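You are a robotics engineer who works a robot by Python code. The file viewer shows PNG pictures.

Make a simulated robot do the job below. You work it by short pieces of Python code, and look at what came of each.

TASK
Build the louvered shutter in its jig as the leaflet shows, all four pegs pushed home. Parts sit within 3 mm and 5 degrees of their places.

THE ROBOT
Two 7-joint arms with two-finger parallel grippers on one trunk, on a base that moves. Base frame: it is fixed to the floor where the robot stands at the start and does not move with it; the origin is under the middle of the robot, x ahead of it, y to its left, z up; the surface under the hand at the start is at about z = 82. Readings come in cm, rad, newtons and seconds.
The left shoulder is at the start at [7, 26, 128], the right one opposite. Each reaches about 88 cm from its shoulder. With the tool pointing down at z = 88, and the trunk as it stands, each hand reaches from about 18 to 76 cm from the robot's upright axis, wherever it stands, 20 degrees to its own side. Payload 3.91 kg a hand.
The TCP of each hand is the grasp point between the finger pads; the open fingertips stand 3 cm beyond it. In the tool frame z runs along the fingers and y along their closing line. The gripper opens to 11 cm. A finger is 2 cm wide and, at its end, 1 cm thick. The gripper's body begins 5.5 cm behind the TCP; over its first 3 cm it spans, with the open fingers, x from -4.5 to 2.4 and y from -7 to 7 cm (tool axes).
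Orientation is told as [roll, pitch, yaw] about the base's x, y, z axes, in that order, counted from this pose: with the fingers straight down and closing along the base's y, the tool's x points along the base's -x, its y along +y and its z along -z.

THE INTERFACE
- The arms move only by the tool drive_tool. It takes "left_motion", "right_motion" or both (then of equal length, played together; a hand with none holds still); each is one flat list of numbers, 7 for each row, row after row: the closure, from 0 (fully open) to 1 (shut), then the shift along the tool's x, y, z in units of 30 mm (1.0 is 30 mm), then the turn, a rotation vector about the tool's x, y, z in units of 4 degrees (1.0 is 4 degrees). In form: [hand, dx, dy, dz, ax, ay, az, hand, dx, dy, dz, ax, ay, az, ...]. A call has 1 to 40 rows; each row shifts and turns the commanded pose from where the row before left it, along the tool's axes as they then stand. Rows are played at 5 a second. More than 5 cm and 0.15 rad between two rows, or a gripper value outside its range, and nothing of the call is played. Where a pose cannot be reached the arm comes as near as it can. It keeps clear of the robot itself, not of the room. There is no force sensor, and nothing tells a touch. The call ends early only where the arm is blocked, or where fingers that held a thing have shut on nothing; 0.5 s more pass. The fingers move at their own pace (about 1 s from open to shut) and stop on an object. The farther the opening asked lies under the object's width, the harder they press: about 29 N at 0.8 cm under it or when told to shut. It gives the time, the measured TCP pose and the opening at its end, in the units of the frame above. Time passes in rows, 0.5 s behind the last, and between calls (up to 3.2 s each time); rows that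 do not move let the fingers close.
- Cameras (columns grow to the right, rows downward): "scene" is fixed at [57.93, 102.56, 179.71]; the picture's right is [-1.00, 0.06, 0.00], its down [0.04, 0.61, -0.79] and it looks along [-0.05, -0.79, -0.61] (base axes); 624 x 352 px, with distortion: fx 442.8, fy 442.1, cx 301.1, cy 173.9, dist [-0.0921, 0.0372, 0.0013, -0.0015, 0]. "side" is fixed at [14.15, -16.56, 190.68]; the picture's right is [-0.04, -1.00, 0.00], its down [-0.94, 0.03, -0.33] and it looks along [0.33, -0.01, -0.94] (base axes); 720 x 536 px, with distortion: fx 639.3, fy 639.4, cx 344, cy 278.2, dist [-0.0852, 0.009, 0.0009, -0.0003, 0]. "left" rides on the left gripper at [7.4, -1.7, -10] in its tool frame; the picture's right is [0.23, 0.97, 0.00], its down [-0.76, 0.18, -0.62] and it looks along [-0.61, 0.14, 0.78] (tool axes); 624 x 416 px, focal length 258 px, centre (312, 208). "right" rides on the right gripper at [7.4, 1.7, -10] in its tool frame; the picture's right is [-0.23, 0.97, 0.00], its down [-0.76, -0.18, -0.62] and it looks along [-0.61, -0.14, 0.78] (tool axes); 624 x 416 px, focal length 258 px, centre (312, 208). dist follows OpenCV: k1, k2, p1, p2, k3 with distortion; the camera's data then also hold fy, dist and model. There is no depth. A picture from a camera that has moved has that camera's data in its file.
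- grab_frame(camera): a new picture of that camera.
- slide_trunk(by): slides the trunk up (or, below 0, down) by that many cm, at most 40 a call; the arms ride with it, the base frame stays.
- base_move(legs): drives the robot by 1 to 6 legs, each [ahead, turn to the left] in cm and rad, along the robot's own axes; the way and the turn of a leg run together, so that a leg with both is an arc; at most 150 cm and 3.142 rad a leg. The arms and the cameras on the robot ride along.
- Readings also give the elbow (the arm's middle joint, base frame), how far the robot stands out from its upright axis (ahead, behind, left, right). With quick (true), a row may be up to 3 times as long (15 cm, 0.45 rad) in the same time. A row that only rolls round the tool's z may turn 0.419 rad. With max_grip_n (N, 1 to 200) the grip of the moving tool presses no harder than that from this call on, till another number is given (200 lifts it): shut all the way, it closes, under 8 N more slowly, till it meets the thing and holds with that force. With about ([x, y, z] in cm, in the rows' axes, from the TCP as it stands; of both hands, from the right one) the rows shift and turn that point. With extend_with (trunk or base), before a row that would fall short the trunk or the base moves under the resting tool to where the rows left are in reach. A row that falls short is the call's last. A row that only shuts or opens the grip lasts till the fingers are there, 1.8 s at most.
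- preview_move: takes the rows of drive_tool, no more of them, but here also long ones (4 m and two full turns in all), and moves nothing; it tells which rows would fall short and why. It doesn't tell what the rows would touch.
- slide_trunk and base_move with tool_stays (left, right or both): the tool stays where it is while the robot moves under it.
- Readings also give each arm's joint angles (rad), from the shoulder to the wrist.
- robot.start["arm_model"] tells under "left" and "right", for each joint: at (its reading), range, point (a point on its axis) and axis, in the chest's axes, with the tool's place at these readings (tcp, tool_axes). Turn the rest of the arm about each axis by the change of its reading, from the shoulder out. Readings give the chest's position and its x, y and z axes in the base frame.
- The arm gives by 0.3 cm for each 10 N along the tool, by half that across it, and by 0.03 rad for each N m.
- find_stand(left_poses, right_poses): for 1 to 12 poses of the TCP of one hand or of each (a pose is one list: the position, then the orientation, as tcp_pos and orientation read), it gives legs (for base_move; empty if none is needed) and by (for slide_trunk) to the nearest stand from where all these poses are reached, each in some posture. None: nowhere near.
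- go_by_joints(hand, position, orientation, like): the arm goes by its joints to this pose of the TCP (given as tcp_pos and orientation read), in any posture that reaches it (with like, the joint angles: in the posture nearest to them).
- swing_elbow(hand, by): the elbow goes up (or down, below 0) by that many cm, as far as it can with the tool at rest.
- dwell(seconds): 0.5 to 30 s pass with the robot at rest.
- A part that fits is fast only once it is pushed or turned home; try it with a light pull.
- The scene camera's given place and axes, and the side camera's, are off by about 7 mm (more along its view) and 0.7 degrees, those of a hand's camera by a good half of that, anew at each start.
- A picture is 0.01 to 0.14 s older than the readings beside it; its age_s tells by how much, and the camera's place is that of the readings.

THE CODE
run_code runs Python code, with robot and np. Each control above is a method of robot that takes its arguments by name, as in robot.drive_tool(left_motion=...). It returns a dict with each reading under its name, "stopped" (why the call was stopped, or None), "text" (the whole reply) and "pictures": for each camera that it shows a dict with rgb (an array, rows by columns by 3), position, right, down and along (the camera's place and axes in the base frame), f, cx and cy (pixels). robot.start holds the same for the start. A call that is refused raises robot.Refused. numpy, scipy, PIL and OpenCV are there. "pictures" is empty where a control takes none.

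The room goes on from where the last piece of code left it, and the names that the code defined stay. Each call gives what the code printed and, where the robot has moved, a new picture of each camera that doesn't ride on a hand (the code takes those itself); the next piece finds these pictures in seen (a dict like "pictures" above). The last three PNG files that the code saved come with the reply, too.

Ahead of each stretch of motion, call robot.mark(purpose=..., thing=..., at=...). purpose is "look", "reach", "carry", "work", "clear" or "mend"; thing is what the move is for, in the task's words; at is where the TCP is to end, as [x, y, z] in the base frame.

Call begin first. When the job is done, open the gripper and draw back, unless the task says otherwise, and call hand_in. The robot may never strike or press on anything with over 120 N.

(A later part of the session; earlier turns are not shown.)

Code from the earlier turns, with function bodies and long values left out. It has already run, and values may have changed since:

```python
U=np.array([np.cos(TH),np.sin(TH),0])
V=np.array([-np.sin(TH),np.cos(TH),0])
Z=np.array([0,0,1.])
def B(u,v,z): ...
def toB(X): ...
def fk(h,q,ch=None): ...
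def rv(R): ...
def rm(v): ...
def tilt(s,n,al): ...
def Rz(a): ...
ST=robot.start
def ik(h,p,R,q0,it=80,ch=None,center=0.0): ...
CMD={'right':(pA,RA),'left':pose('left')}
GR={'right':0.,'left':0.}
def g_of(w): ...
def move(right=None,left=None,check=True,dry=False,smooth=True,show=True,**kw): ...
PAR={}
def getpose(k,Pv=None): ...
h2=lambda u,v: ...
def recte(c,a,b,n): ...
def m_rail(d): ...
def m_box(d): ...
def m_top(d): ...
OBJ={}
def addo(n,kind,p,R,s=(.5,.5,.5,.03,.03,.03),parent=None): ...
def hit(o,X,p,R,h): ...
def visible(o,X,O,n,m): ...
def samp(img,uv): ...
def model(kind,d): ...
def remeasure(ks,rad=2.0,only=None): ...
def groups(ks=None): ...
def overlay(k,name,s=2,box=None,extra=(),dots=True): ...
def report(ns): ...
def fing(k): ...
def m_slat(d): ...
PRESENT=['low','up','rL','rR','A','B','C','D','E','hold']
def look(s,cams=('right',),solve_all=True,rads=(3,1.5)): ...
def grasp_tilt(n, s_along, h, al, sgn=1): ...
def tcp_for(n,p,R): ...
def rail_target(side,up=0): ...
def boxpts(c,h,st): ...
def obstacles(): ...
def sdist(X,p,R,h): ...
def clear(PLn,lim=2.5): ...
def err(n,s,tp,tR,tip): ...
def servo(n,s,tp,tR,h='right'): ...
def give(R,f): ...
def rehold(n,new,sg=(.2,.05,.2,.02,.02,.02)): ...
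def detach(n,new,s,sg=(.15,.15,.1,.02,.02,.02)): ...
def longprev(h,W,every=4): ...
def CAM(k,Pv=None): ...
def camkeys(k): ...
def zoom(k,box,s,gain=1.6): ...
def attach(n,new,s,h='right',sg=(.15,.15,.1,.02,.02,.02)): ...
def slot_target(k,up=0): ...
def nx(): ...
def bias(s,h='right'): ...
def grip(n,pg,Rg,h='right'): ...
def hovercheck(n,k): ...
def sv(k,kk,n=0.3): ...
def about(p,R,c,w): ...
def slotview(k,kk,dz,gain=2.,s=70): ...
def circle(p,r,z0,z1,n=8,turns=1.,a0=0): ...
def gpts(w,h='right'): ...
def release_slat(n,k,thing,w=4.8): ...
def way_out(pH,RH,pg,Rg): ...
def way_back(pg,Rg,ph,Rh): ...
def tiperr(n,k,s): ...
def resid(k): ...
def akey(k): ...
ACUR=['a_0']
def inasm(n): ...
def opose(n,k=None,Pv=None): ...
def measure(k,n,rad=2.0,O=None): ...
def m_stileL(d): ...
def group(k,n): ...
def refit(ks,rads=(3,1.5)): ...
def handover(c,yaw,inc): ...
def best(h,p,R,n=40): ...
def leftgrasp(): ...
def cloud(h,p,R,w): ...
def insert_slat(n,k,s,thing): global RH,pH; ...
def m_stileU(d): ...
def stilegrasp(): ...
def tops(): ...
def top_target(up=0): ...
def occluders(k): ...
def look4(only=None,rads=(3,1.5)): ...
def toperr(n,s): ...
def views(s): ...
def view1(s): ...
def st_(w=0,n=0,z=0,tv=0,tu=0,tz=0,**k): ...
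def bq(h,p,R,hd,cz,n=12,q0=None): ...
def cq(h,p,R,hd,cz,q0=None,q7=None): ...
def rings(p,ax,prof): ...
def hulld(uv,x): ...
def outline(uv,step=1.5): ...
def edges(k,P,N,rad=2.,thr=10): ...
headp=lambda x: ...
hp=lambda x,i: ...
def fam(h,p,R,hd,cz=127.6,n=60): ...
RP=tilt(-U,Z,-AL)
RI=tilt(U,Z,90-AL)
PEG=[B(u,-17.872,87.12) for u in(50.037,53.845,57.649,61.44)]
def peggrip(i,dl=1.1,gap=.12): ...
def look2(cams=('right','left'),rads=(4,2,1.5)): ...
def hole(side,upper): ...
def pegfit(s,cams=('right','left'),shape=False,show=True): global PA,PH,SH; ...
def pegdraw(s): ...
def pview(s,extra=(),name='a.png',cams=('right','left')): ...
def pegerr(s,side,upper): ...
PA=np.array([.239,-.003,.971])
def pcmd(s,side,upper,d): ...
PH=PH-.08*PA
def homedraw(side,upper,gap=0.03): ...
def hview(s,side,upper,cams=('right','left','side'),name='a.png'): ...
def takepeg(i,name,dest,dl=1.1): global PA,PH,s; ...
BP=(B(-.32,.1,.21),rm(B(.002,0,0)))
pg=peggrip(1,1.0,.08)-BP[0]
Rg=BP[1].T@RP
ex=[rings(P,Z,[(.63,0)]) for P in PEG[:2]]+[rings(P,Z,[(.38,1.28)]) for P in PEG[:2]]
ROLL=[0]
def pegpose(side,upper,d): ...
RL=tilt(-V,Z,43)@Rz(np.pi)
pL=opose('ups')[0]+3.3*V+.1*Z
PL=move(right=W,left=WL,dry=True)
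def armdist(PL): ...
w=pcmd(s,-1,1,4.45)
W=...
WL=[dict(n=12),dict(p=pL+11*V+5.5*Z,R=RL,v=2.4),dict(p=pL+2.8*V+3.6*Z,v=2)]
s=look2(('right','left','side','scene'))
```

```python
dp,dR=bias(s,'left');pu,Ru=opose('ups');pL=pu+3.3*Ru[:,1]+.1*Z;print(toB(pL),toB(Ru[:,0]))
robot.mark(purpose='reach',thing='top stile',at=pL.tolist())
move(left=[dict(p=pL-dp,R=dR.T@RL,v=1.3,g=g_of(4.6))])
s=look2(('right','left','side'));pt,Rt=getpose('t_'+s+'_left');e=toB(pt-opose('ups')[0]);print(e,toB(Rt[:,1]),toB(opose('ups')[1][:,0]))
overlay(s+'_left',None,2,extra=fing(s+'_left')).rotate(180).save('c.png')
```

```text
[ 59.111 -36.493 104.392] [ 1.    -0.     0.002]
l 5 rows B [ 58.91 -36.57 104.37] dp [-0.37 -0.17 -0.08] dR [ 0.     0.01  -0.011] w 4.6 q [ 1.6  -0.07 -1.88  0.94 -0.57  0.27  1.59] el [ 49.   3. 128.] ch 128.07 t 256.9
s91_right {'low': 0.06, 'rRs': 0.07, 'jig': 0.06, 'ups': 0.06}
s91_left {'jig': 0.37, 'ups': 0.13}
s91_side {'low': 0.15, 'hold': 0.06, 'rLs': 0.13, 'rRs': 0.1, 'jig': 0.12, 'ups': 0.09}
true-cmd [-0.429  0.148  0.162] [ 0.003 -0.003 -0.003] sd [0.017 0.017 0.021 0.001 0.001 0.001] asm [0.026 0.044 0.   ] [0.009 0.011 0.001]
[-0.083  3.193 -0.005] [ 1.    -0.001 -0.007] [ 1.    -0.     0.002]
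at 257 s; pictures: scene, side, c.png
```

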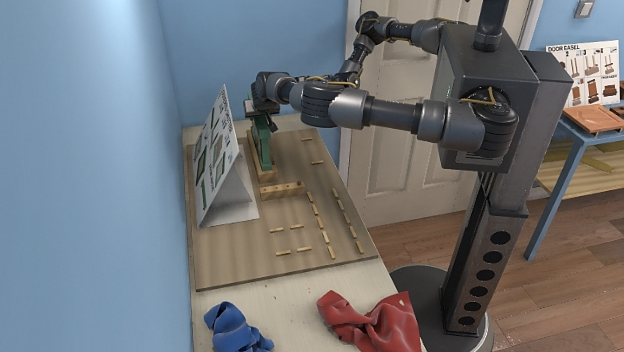

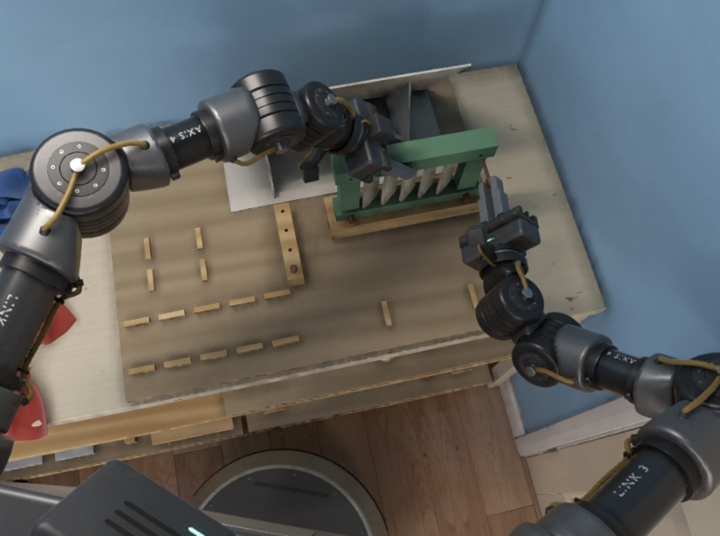

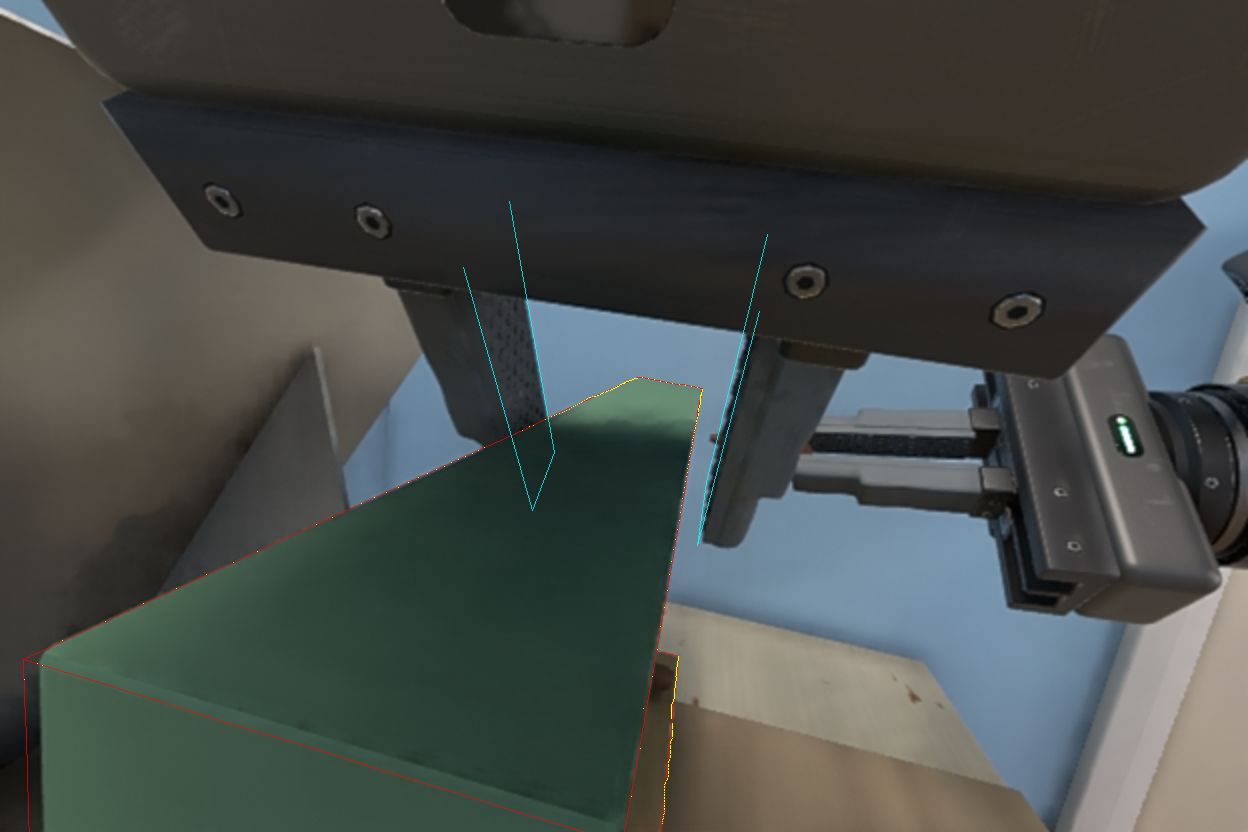

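```python
pl,Rl=CMD['left']
move(left=[dict(p=pl+.08*U,R=rm(-.006*V)@Rl),dict(g=1.0)],smooth=False)
def renew(old,new,sg=(.1,.06,.03,.006,.004,.004)):
    p,R=getpose('o_'+old);addo(new,OBJ[old][0],p,R,sg);PRESENT.remove(old);PRESENT.append(new);UP[0]=new
UP=['ups'];renew('ups','up2s')
def hole(side,upper):
    if upper:
        p,R=opose(UP[0]);d=PAR['d_stileU'];return p+R@np.array([-d[0]/2,side*10.5,-d[2]+1.18])
    p,R=opose('low');d=PAR['d_stileL'];return p+R@np.array([-d[0]/2,side*10.51,-1.215])
s=look2(('right','left','side','scene'));pegerr(s,-1,1);print(toB(opose(UP[0])[0]-opose('ups')[0]),PAR['o_'+UP[0]])
pview(s,[rings(hole(-1,1),U,[(.3,0)])],cams=('right','side'))
```

```text
l 2 rows B [ 59.06 -36.63 104.28] dp [-0.3  -0.23 -0.17] dR [ 0.006  0.004 -0.006] w 3.58 q [ 1.61 -0.07 -1.88  0.94 -0.57  0.27  1.59] el [ 49.   3. 128.] ch 128.07 t 258.0
s92_right {'low': 0.08, 'rRs': 0.09, 'jig': 0.05, 'up2s': 0.06}
s92_left {'up2s': 0.33}
s92_side {'low': 0.17, 'hold': 0.06, 'rLs': 0.06, 'rRs': 0.08, 'jig': 0.12, 'up2s': 0.09}
s92_scene {'low': 1.16, 'hold': 0.08, 'rLs': 0.37, 'jig': 0.25}
true-cmd [-0.443  0.123  0.157] [ 0.003 -0.004 -0.003] sd [0.021 0.019 0.025 0.001 0.001 0.001] asm [0.023 0.044 0.002] [0.011 0.012 0.001]
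tip [-0.864 -0.082  0.027] head [-4.446 -0.08   0.028]
[-0.008  0.005  0.009] [-0.007  0.005  0.009  0.001 -0.003 -0.003]
at 258 s; pictures: scene, side, a.png
```

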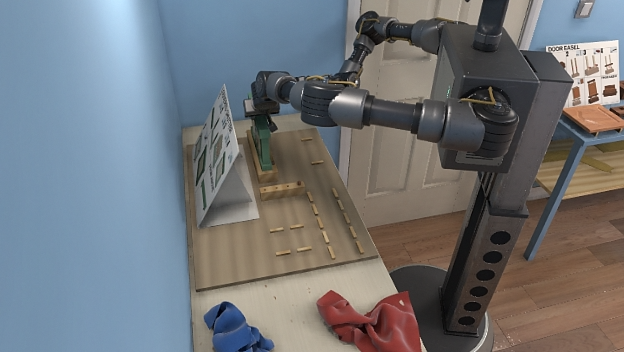

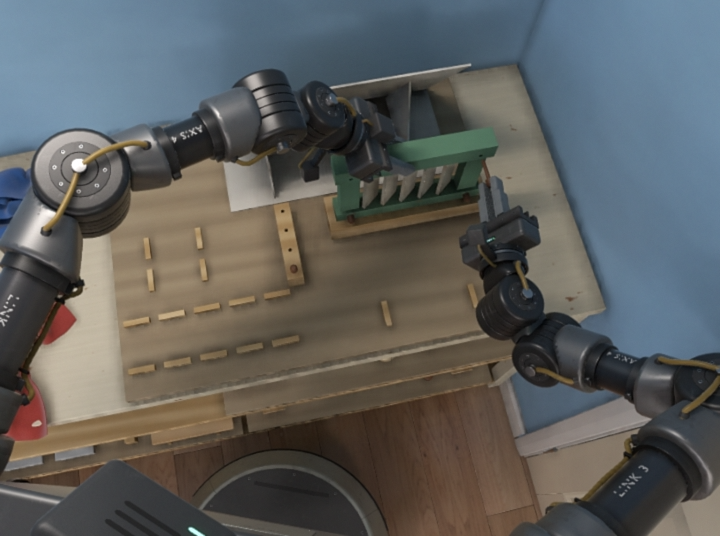

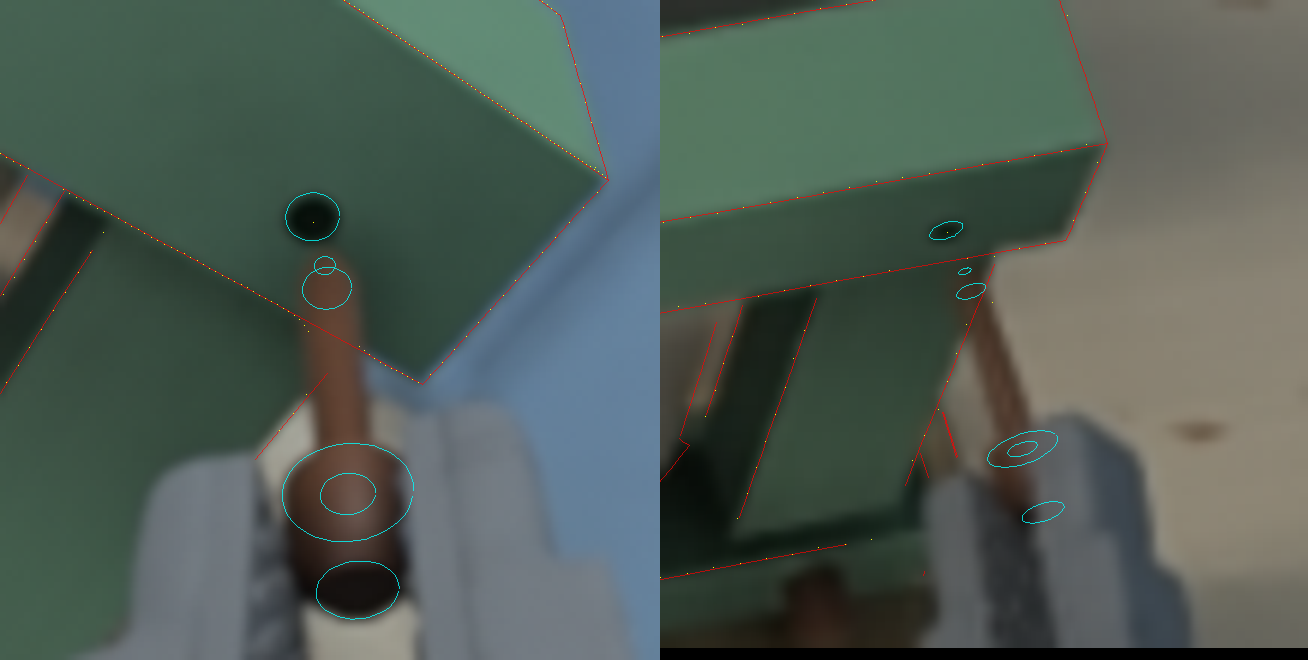

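```python
BI=bias(s)
robot.mark(purpose='work',thing='third peg',at=pegpose(-1,1,0)[0].tolist())
move(right=[dict(pcmd(s,-1,1,3.9),n=2),dict(pcmd(s,-1,1,2.8),n=3)],smooth=False)
renew(UP[0],'up3s');s=look2(('right','left','side'));pegerr(s,-1,1);print(PAR['o_'+UP[0]])
lag=toB(bias(s)[0]-BI[0]);print('lag',lag)
if abs(lag[0])<.15 and abs(PAR['o_'+UP[0]][0])<.08:
    BI=bias(s)
    move(right=[dict(pcmd(s,-1,1,1.5),n=4)],smooth=False)
    renew(UP[0],'up4s');s=look2(('right','left','side'));pegerr(s,-1,1);print(PAR['o_'+UP[0]])
pview(s,[rings(hole(-1,1),U,[(.3,0)])],cams=('right','side'))
```

```text
r 5 rows B [ 51.26 -49.57 102.74] dp [-0.31  0.25  0.19] dR [ 0.006 -0.001 -0.005] w 1.13 q [ 1.38  0.83 -2.18  1.85  0.76 -0.78 -2.68] el [ 12. -61. 121.] ch 128.06 t 259.4
s93_right {'low': 0.06, 'rRs': 0.08, 'jig': 0.05, 'up3s': 0.05}
s93_left {'up3s': 0.34}
s93_side {'low': 0.18, 'hold': 0.05, 'rLs': 0.11, 'rRs': 0.05, 'jig': 0.13, 'up3s': 0.1}
true-cmd [-0.38   0.116  0.199] [ 0.006 -0.001 -0.003] sd [0.02  0.019 0.025 0.001 0.001 0.001] asm [0.015 0.054 0.001] [0.01  0.012 0.001]
tip [ 0.798 -0.034  0.019] head [-2.784 -0.038  0.027]
[ 0.044  0.023  0.002 -0.     0.     0.001]
lag [ 0.063 -0.007  0.042]
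r 4 rows B [ 52.48 -49.78 102.66] dp [-0.37 -0.01  0.15] dR [ 0.007 -0.    -0.004] w 1.13 q [ 1.38  0.81 -2.17  1.8   0.72 -0.78 -2.65] el [ 13. -60. 121.] ch 128.07 t 260.4
s94_right {'low': 0.11, 'rRs': 0.08, 'jig': 0.07, 'up4s': 0.05}
s94_left {'up4s': 0.27}
s94_side {'low': 0.18, 'hold': 0.07, 'rLs': 0.06, 'rRs': 0.03, 'jig': 0.14, 'up4s': 0.08}
true-cmd [-0.394  0.09   0.192] [ 0.008 -0.002 -0.003] sd [0.021 0.019 0.024 0.001 0.001 0.001] asm [0.018 0.062 0.001] [0.01  0.012 0.001]
tip [ 2.096 -0.034 -0.016] head [-1.486 -0.037 -0.017]
[-0.026  0.003  0.002 -0.001 -0.    -0.   ]
at 260 s; pictures: scene, side, a.png
```

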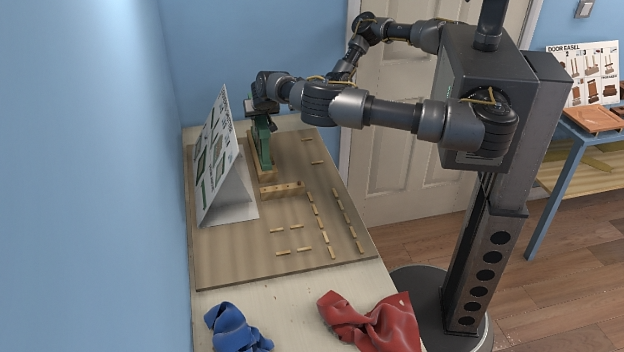

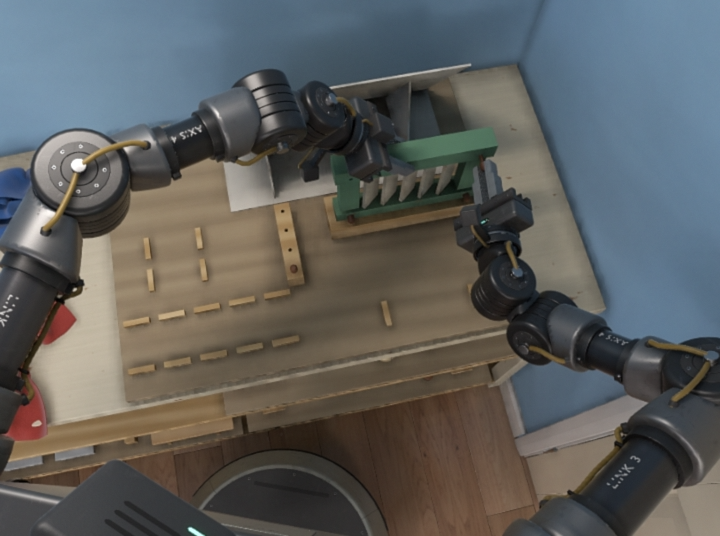

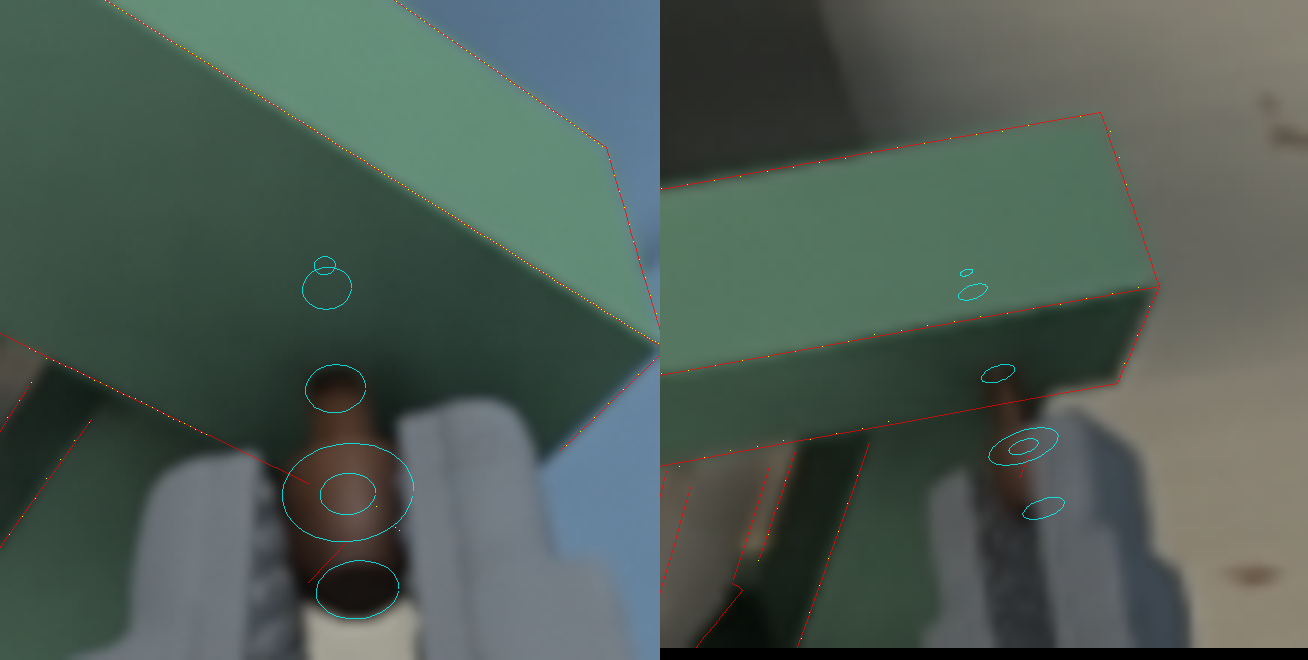

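```python
BI=bias(s);h0=hole(-1,1)
move(right=[dict(pcmd(s,-1,1,-.3),n=6)],smooth=False)
renew(UP[0],'up5s',(.2,.06,.03,.006,.01,.01));s=look2(('right','left','side'));pegerr(s,-1,1);print(PAR['o_'+UP[0]],toB(hole(-1,1)-h0))
pview(s,[rings(hole(-1,1),U,[(.3,0)])],cams=('right','side'))
```

```text
r 6 rows B [ 54.22 -49.63 102.67] dp [-0.42  0.11  0.14] dR [ 0.001  0.    -0.008] w 1.13 q [ 1.4   0.77 -2.17  1.75  0.68 -0.78 -2.59] el [ 15. -60. 121.] ch 128.07 t 261.9
s95_right {'low': 0.09, 'rRs': 0.28, 'jig': 0.06, 'up5s': 0.09}
s95_left {'up5s': 0.13}
s95_side {'low': 0.17, 'hold': 0.06, 'rLs': 0.17, 'rRs': 0.1, 'jig': 0.13, 'up5s': 0.09}
true-cmd [-0.502  0.125  0.217] [ 0.003 -0.001 -0.006] sd [0.021 0.018 0.023 0.001 0.001 0.001] asm [0.023 0.101 0.003] [0.009 0.013 0.001]
tip [ 3.556  0.005 -0.014] head [-0.026  0.016 -0.012]
[ 0.101 -0.013  0.033  0.     0.003  0.009] [0.217 0.006 0.037]
at 262 s; pictures: scene, side, a.png
```

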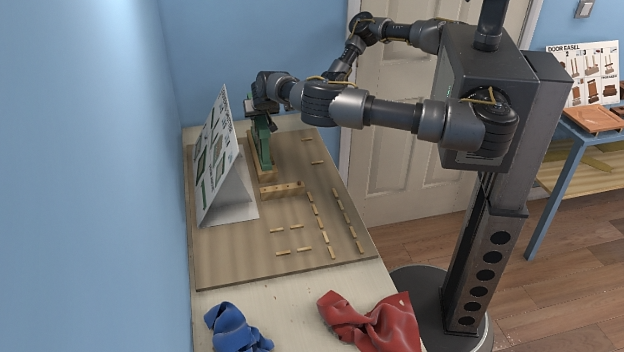

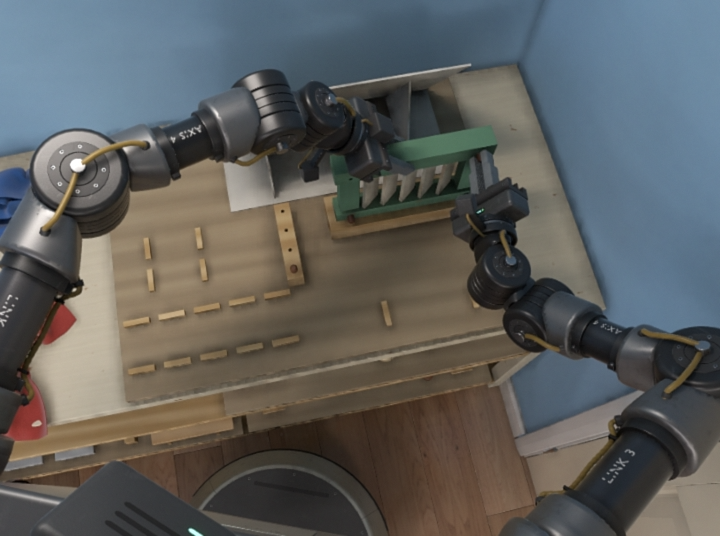

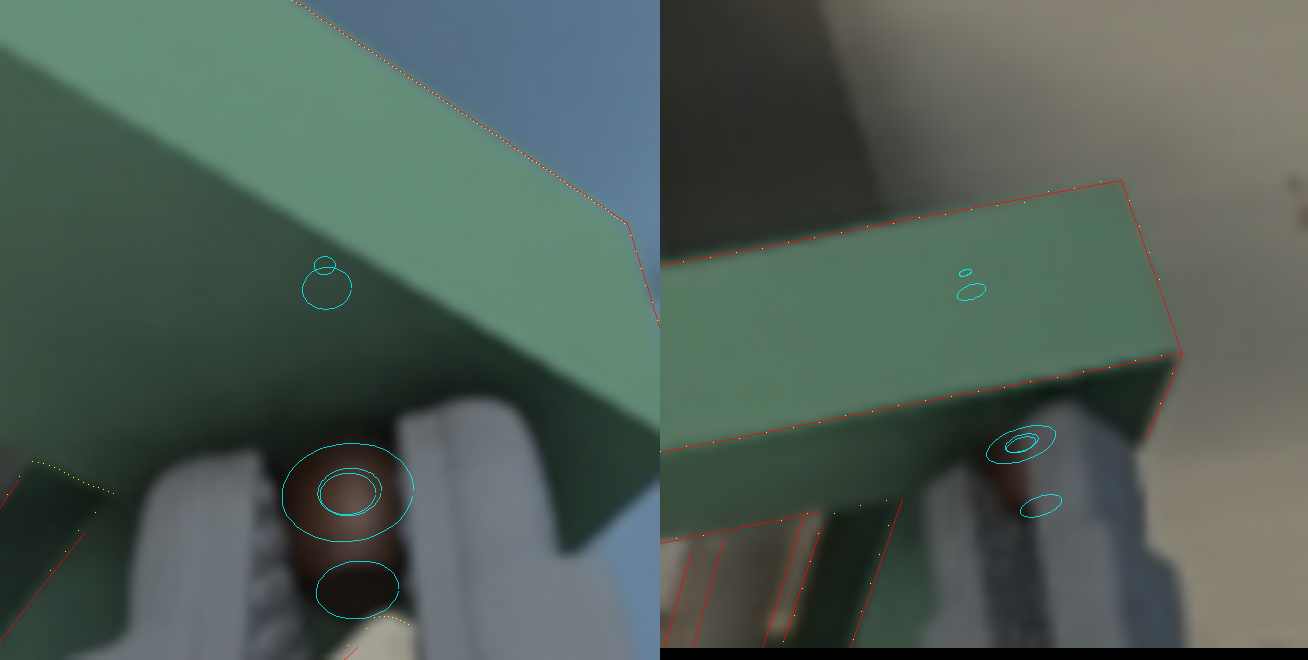

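```python
pN=CMD['right'][0]-.08*U
robot.mark(purpose='clear',thing='third peg',at=(pN-2.8*U+.5*V).tolist())
move(right=[dict(p=pN),dict(g=g_of(2.6)),dict(p=pN-.6*U),dict(p=pN-2.8*U+.5*V+.3*Z)],smooth=False)
renew(UP[0],'up6s',(.2,.06,.03,.006,.01,.01));s=look2(('right','left','side'));print(PAR['o_'+UP[0]],toB(hole(-1,1)-h0));hview(s,-1,1,('right','side'))
BP=(B(-.38,.17,.24),rm(B(.003,-.001,.002)))
pg=peggrip(0,1.0,.08)-BP[0];Rg=BP[1].T@RP
W=[dict(p=B(48.8,-42,102),R=rm(Z*-.2)@tilt(U,Z,60)@Rz(.3),a=.145),dict(p=B(47.3,-20,95),R=tilt(-U,Z,-20)@Rz(-.35),a=.145),dict(p=pg+2.3*Z,R=Rg,v=1.5)]
longprev('right',W,4);PL=move(right=W,dry=True);clear(PL,3);armdist(PL)
```

```text
r 4 rows B [ 51.37 -49.27 102.88] dp [-0.39 -0.03  0.05] dR [0.002 0.002 0.001] w 2.62 q [ 1.39  0.83 -2.19  1.85  0.76 -0.79 -2.69] el [ 13. -61. 121.] ch 128.07 t 263.5
s96_right {'low': 0.04, 'rRs': 0.08, 'jig': 0.06, 'up6s': 0.05}
s96_left {'up6s': 0.16}
s96_side {'low': 0.15, 'hold': 0.06, 'rLs': 0.08, 'rRs': 0.04, 'jig': 0.14, 'up6s': 0.09}
true-cmd [-0.336  0.028  0.225] [0.003 0.001 0.003] sd [0.021 0.019 0.024 0.001 0.001 0.001] asm [0.021 0.068 0.002] [0.01  0.012 0.001]
[-0.103  0.012 -0.016  0.    -0.002 -0.009] [0.015 0.003 0.013]
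30 rows every row is in reach
0 [ 52. -49. 103.] [ 1.37  0.83 -2.15  1.86  0.72 -0.81 -2.62] 0.0 [ 13. -61. 121.]
4 [ 50. -46. 102.] [ 1.37  0.85 -2.01  1.98  0.37 -0.94 -1.96] 0.0 [ 12. -61. 121.]
8 [ 49. -42. 102.] [ 1.37  0.83 -1.8   2.06 -0.21 -1.04 -1.06] 0.0 [ 13. -61. 122.]
12 [ 48. -37. 101.] [ 1.35  0.67 -1.6   2.06 -0.91 -1.03  0.03] 0.0 [ 18. -57. 121.]
16 [ 48. -32.  99.] [ 1.5   0.47 -1.76  2.02 -1.14 -0.86  0.98] 0.0 [ 25. -53. 125.]
20 [ 48. -27.  97.] [ 1.64  0.27 -1.96  1.95 -1.08 -0.63  1.72] 0.0 [ 29. -47. 130.]
24 [ 47. -22.  96.] [ 1.67  0.12 -2.01  1.84 -1.05 -0.42  2.33] 0.0 [ 32. -42. 131.]
28 [ 49. -18.  93.] [ 1.59  0.01 -1.96  1.6  -1.09 -0.25  2.72] 0.0 [ 33. -38. 128.]
29 [ 50. -18.  92.] [ 1.56  0.   -1.93  1.56 -1.11 -0.25  2.75] 0.0 [ 34. -38. 127.]
30 rows; every row is in reach
right clear {('fing', 'up6s'): (2.57, 0), ('fing', 'hold'): (2.13, 29)}
arm gap [8.5 7.7 7.  6.4 5.9 5.4 5.1 4.8 4.7 4.5 4.4 4.3 4.5 4.9 5.2 5.1 4.9 4.7 4.7 4.8 4.8 4.5 4.3 4.3 4.4 4.7 4.2 3.1 2.  1.5]
at 264 s; pictures: scene, side, a.png
```

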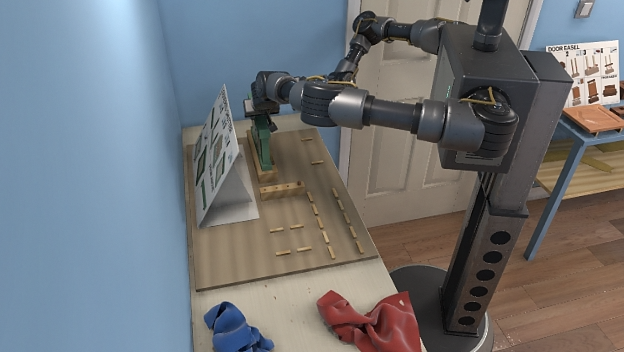

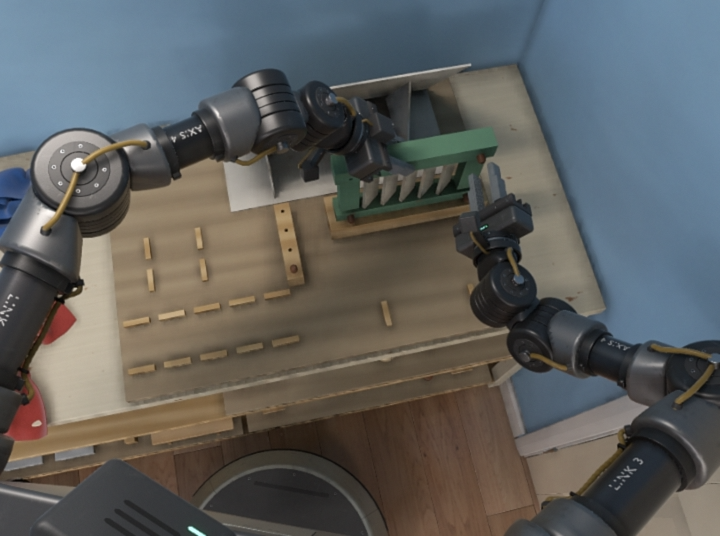

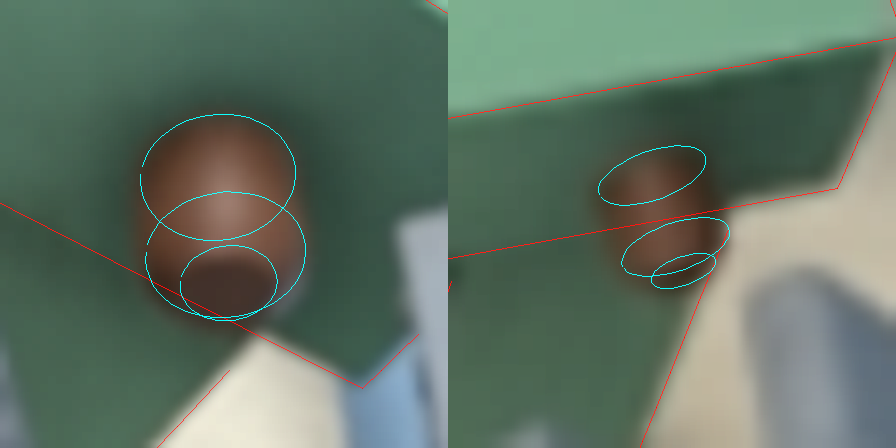

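```python
PHs,PAs=PH.copy(),PA.copy()
for AL in(15,21,26):
    RP=tilt(-U,Z,-AL);RI=tilt(U,Z,90-AL);pg=peggrip(0,.75,.08);PH=RP.T@(PEG[0]-pg);PA=RP.T@(-Z)
    print(AL,'pick');armdist({'right':([(pg+z*Z,RP) for z in(0,0,2.3,4.5)],[1]*4)})
    for ROLL[0] in(0,-35):
        print(' ins',ROLL,cq('right',*pegpose(1,1,4.5),-.198,128));armdist({'right':([pegpose(1,1,d) for d in(4.5,4.5,2,0,0)],[1,1,1,1,g_of(2.6)])})
```

```text
15 pick
arm gap [4.1 4.1 3.2 2.5]
 ins [0] [ 1.17  0.56 -2.    2.09  0.99 -1.03 -2.34] e0.000 m0.43 el [ 19. -54. 114.]
arm gap [4.  4.  3.3 2.8 2.8]
 ins [-35] [ 1.36  0.35 -2.37  2.02  1.47 -1.18 -3.  ] e0.083 m0.00 el [ 26. -50. 118.]
arm gap [3.5 3.5 2.5 2.2 1.6]
21 pick
arm gap [5.4 5.4 4.7 4. ]
 ins [0] [ 1.28  0.6  -1.97  2.12  0.57 -1.13 -1.96] e0.000 m0.39 el [ 19. -56. 117.]
arm gap [3.9 3.9 3.1 2.3 2.3]
 ins [-35] [ 1.41  0.31 -2.37  2.04  1.47 -1.36 -3.  ] e0.077 m0.00 el [ 27. -49. 120.]
arm gap [3.5 3.5 2.4 2.  1.3]
26 pick
arm gap [6.5 6.5 6.  5.3]
 ins [0] [ 1.35  0.62 -1.83  2.14 -0.08 -1.16 -1.43] e0.000 m0.38 el [ 20. -56. 120.]
arm gap [3.9 3.9 2.8 1.9 1.9]
 ins [-35] [ 1.63  0.19 -2.57  2.08  1.08 -1.58 -2.37] e0.000 m0.00 el [ 30. -45. 128.]
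arm gap [3.4 3.4 2.2 1.9 1.2]
at 264 s; pictures: none, as the robot has not moved
```

```python
AL=19;RP=tilt(-U,Z,-AL);RI=tilt(U,Z,90-AL);ROLL[0]=0
pg=peggrip(0,.85,.08)-BP[0];Rg=BP[1].T@RP
W=[dict(p=B(48.8,-42,101.5),R=rm(Z*-.2)@tilt(U,Z,60)@Rz(.3),a=.145),dict(p=B(47,-20.5,94.8),R=tilt(-U,Z,-22)@Rz(-.35),a=.145),dict(p=pg+2.3*Z,R=Rg,v=1.5)]
PL=move(right=W,dry=True);armdist(PL)
robot.mark(purpose='reach',thing='fourth peg',at=peggrip(0,.85).tolist())
move(right=W)
s=look2(('right','scene'));ex=[rings(P,Z,[(.63,0)]) for P in PEG[:1]]+[rings(P,Z,[(.38,1.28)]) for P in PEG[:1]]
overlay(s+'_right','a.png',2,extra=ex+fing(s+'_right'))
```

```text
30 rows; every row is in reach
arm gap [8.5 7.7 7.  6.4 5.9 5.5 5.2 4.9 4.8 4.7 4.5 4.5 4.7 5.1 5.5 5.4 5.1 5.  5.  5.1 5.2 5.  4.9 4.9 5.1 5.4 5.2 4.1 3.1 2.7]
r 30 rows B [ 49.36 -17.8   92.75] dp [-0.18  0.24  0.33] dR [ 0.002 -0.003 -0.002] w 2.62 q [ 1.44  0.05 -1.74  1.6  -1.26 -0.44  2.72] el [ 33. -39. 123.] ch 127.82 t 270.0
s97_right {'low': 0.03, 'hold': 0.11, 'rRs': 0.04, 'jig': 0.07}
s97_scene {'low': 1.15, 'hold': 0.09, 'rLs': 0.33, 'jig': 0.25}
true-cmd [-0.256  0.217  0.346] [ 0.002 -0.001 -0.002] sd [0.015 0.011 0.027 0.001 0.001 0.001] asm [0.003 0.016 0.001] [0.025 0.047 0.003]
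at 270 s; pictures: scene, side, a.png
```

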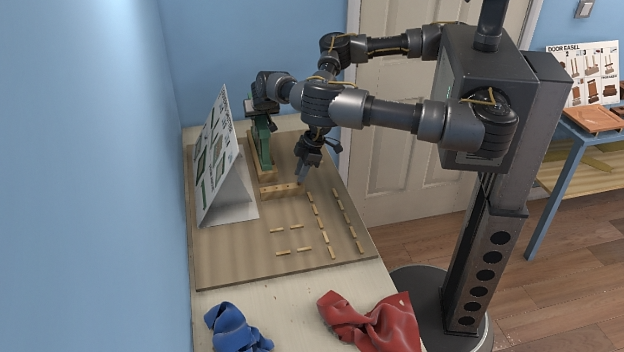

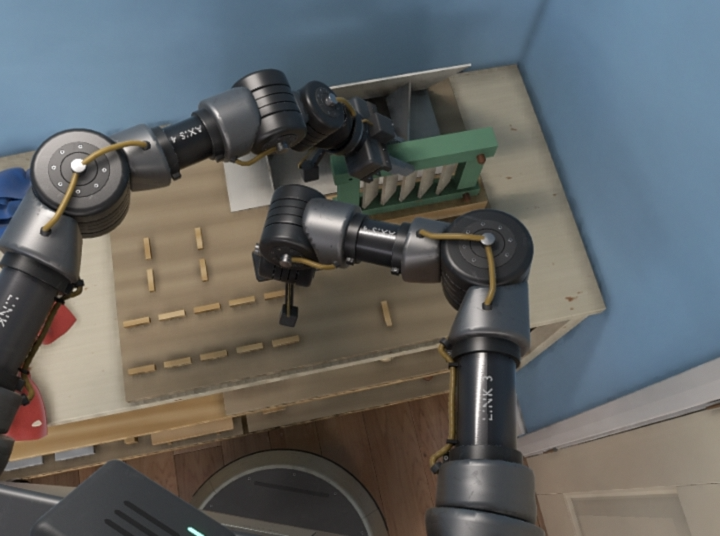

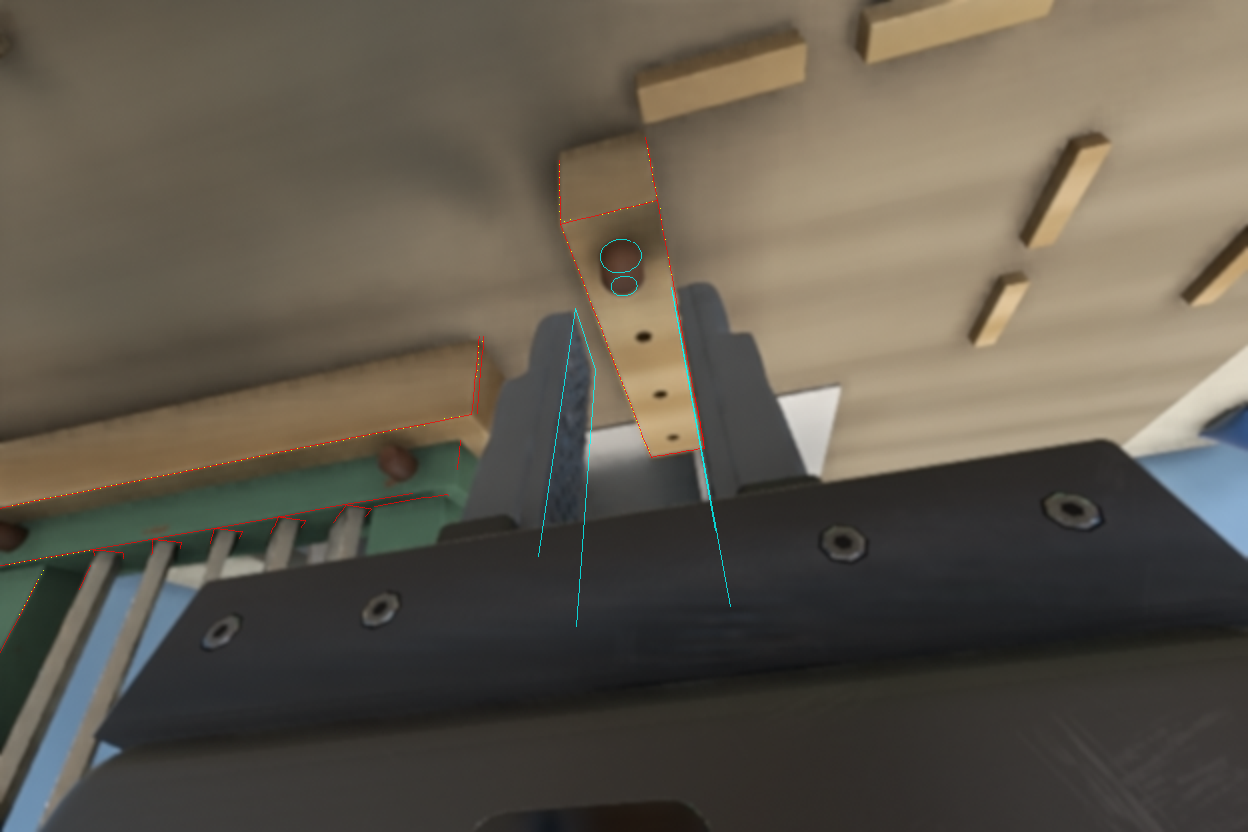

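```python
dp,dR=bias(s);pg=peggrip(0,.85,.11)-dp;Rg=dR.T@RP
move(right=[dict(p=pg+.4*Z,R=Rg,v=1.),dict(p=pg)],smooth=False)
move(right=[dict(g=1.0)],check=False)
s=look2(('right',));pt,Rt=getpose('t_'+s+'_right');e=toB(pt-peggrip(0,.85,.11));print('grip err',e)
PH=Rt.T@(PEG[0]-pt);PH[1]=-.02;PA=Rt.T@(-Z);print(PH,PA)
assert 1.0<ST['right_gripper_width']<1.35
robot.mark(purpose='carry',thing='fourth peg',at=pegpose(1,1,0)[0].tolist())
move(right=[dict(p=pg+.4*Z),dict(p=pg+4.5*Z,v=1.1)],smooth=False)
s=look2(('right','scene'));pegfit(s,('right','scene'));pview(s,[rings(PEG[0],Z,[(.3,0)])],cams=('right','scene'))
ACUR[0]=akey('s96')
BI=(B(-.38,.12,.18),rm(B(.003,-.003,-.003)));w=pcmd(s,1,1,4.6)
W=[dict(p=B(47.6,-19,96),R=tilt(-U,Z,-22)@Rz(-.25),v=1.5),dict(p=B(47.8,-27.5,102.3),R=tilt(U,Z,60)@Rz(.45),a=.14),dict(w,a=.12)]
longprev('right',W,4);PL=move(right=W,dry=True);clear(PL,4);armdist(PL)
print('tip u max',max(toB(p+R@(PH+3.6*PA))[0] for p,R in PL['right'][0]))
```

```text
r 3 rows B [ 49.19 -17.89  90.56] dp [-0.22  0.2   0.51] dR [ 0.003 -0.004 -0.003] w 2.62 q [ 1.41  0.05 -1.78  1.58 -1.21 -0.47  2.68] el [ 32. -39. 121.] ch 127.97 t 270.9
r 1 rows B [ 49.19 -17.92  90.53] dp [-0.22  0.16  0.48] dR [ 0.003 -0.004 -0.003] w 1.14 q [ 1.41  0.05 -1.78  1.58 -1.21 -0.47  2.68] el [ 32. -40. 121.] ch 127.97 t 271.7
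s98_right {'hold': 0.08, 'jig': 0.06}
true-cmd [-0.259  0.145  0.307] [ 0.002 -0.003 -0.004] sd [0.014 0.011 0.023 0.001 0.001 0.001] asm [0.003 0.016 0.001] [0.041 0.06  0.004]
grip err [-0.003 -0.071 -0.039]
[ 0.224 -0.02   3.344] [ 0.328 -0.     0.945]
r 5 rows B [ 49.12 -18.1   94.83] dp [-0.29 -0.01  0.28] dR [ 0.001 -0.006 -0.004] w 1.14 q [ 1.48  0.06 -1.72  1.64 -1.3  -0.41  2.75] el [ 33. -40. 124.] ch 127.96 t 273.1
s99_right {'low': 0.1, 'hold': 0.11, 'rLs': 0.06, 'rRs': 0.1, 'jig': 0.12}
s99_scene {'low': 0.77, 'hold': 0.08, 'rLs': 0.38, 'jig': 0.24}
true-cmd [-0.248  0.034  0.36 ] [ 0.002 -0.004 -0.005] sd [0.014 0.012 0.024 0.001 0.001 0.001] asm [ 0.     0.022 -0.001] [0.018 0.021 0.001]
peg [ 0.183 -0.002  3.377] [0.34  0.027 0.94 ] [0.269 3.179 0.119 3.583] rms px 0.1 [48, 17, 12]
27 rows every row is in reach
0 [ 49. -18.  95.] [ 1.55  0.06 -1.83  1.68 -1.2  -0.37  2.73] 0.0 [ 33. -40. 127.]
4 [ 48. -20.  97.] [ 1.72  0.08 -2.04  1.88 -1.01 -0.46  2.38] 0.0 [ 32. -41. 132.]
8 [ 48. -22.  98.] [ 1.77  0.11 -2.12  1.99 -0.92 -0.63  1.9 ] 0.0 [ 32. -42. 134.]
12 [ 48. -24.  99.] [ 1.76  0.17 -2.14  2.07 -0.89 -0.81  1.36] 0.0 [ 31. -44. 134.]
16 [ 48. -25. 101.] [ 1.73  0.26 -2.14  2.13 -0.82 -1.    0.74] 0.0 [ 29. -47. 132.]
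20 [ 48. -27. 102.] [ 1.68  0.4  -2.15  2.17 -0.49 -1.17 -0.15] 0.0 [ 26. -51. 130.]
24 [ 49. -29. 103.] [ 1.48  0.54 -2.19  2.13  0.46 -1.15 -1.53] 0.0 [ 22. -55. 123.]
26 [ 50. -29. 103.] [ 1.4   0.57 -2.14  2.11  0.63 -1.09 -1.88] 0.0 [ 21. -55. 121.]
27 rows; every row is in reach
right clear {}
arm gap [2.4 3.8 4.6 4.4 4.3 4.3 4.5 4.8 5.1 5.6 6.2 6.4 6.3 6.3 6.4 6.6 6.5 6.3 6.2 6.2 6.2 6.  5.8 5.2 4.6 4.1 3.9]
tip u max 56.71793041848468
at 273 s; pictures: scene, side, a.png
```

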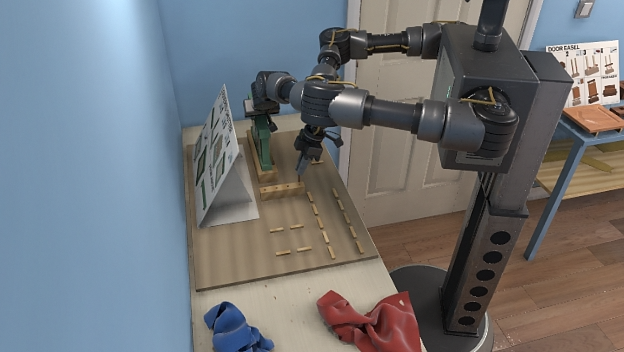

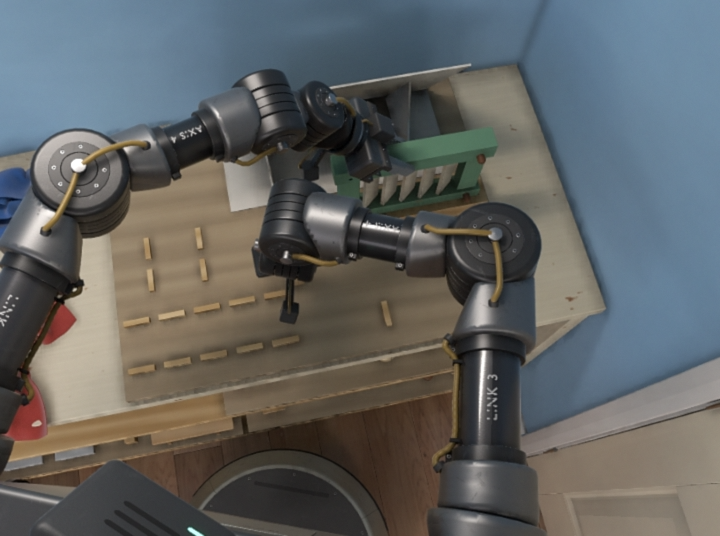

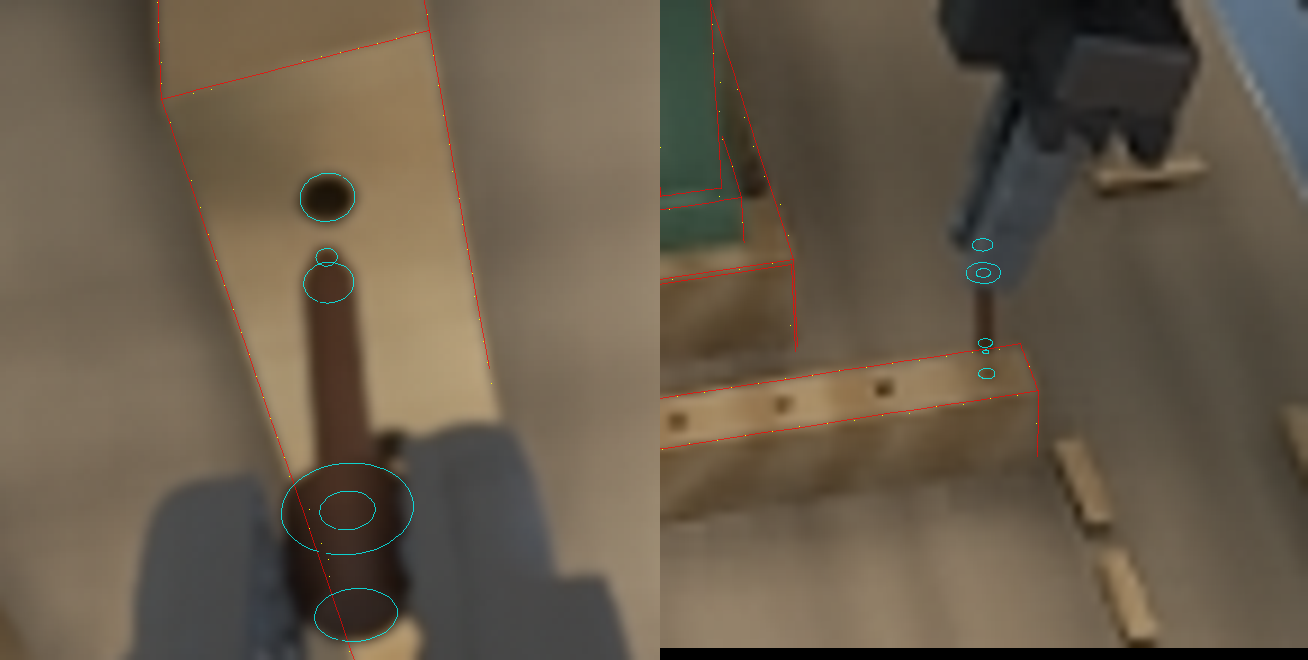

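```python
move(right=W)
s=look2(('right','left','side'));pegerr(s,1,1)
pview(s,[rings(hole(1,1),U,[(.3,0)])],cams=('right','side'));overlay(s+'_left',None,2,extra=pegdraw(s)).rotate(180).save('c.png');overlay(s+'_right','b.png',2)
```

```text
r 27 rows B [ 49.54 -29.17 103.08] dp [-0.34  0.28  0.13] dR [ 0.004 -0.002 -0.002] w 1.14 q [ 1.5   0.51 -2.31  2.12  0.75 -1.11 -1.84] el [ 23. -54. 124.] ch 127.96 t 279.7
s100_right {'low': 0.21, 'hold': 0.19, 'rLs': 0.42, 'rRs': 0.07, 'up6s': 0.09}
s100_left {'up6s': 0.14}
s100_side {'low': 0.12, 'hold': 0.06, 'rLs': 0.28, 'rRs': 0.05, 'jig': 0.16, 'up6s': 0.08}
true-cmd [-0.211  0.235  0.223] [ 0.005 -0.003 -0.001] sd [0.015 0.018 0.018 0.001 0.001 0.   ] asm [0.026 0.076 0.   ] [0.011 0.011 0.001]
tip [-0.85   0.121  0.063] head [-4.432  0.11   0.062]
at 280 s; pictures: scene, side, a.png, c.png, b.png
```

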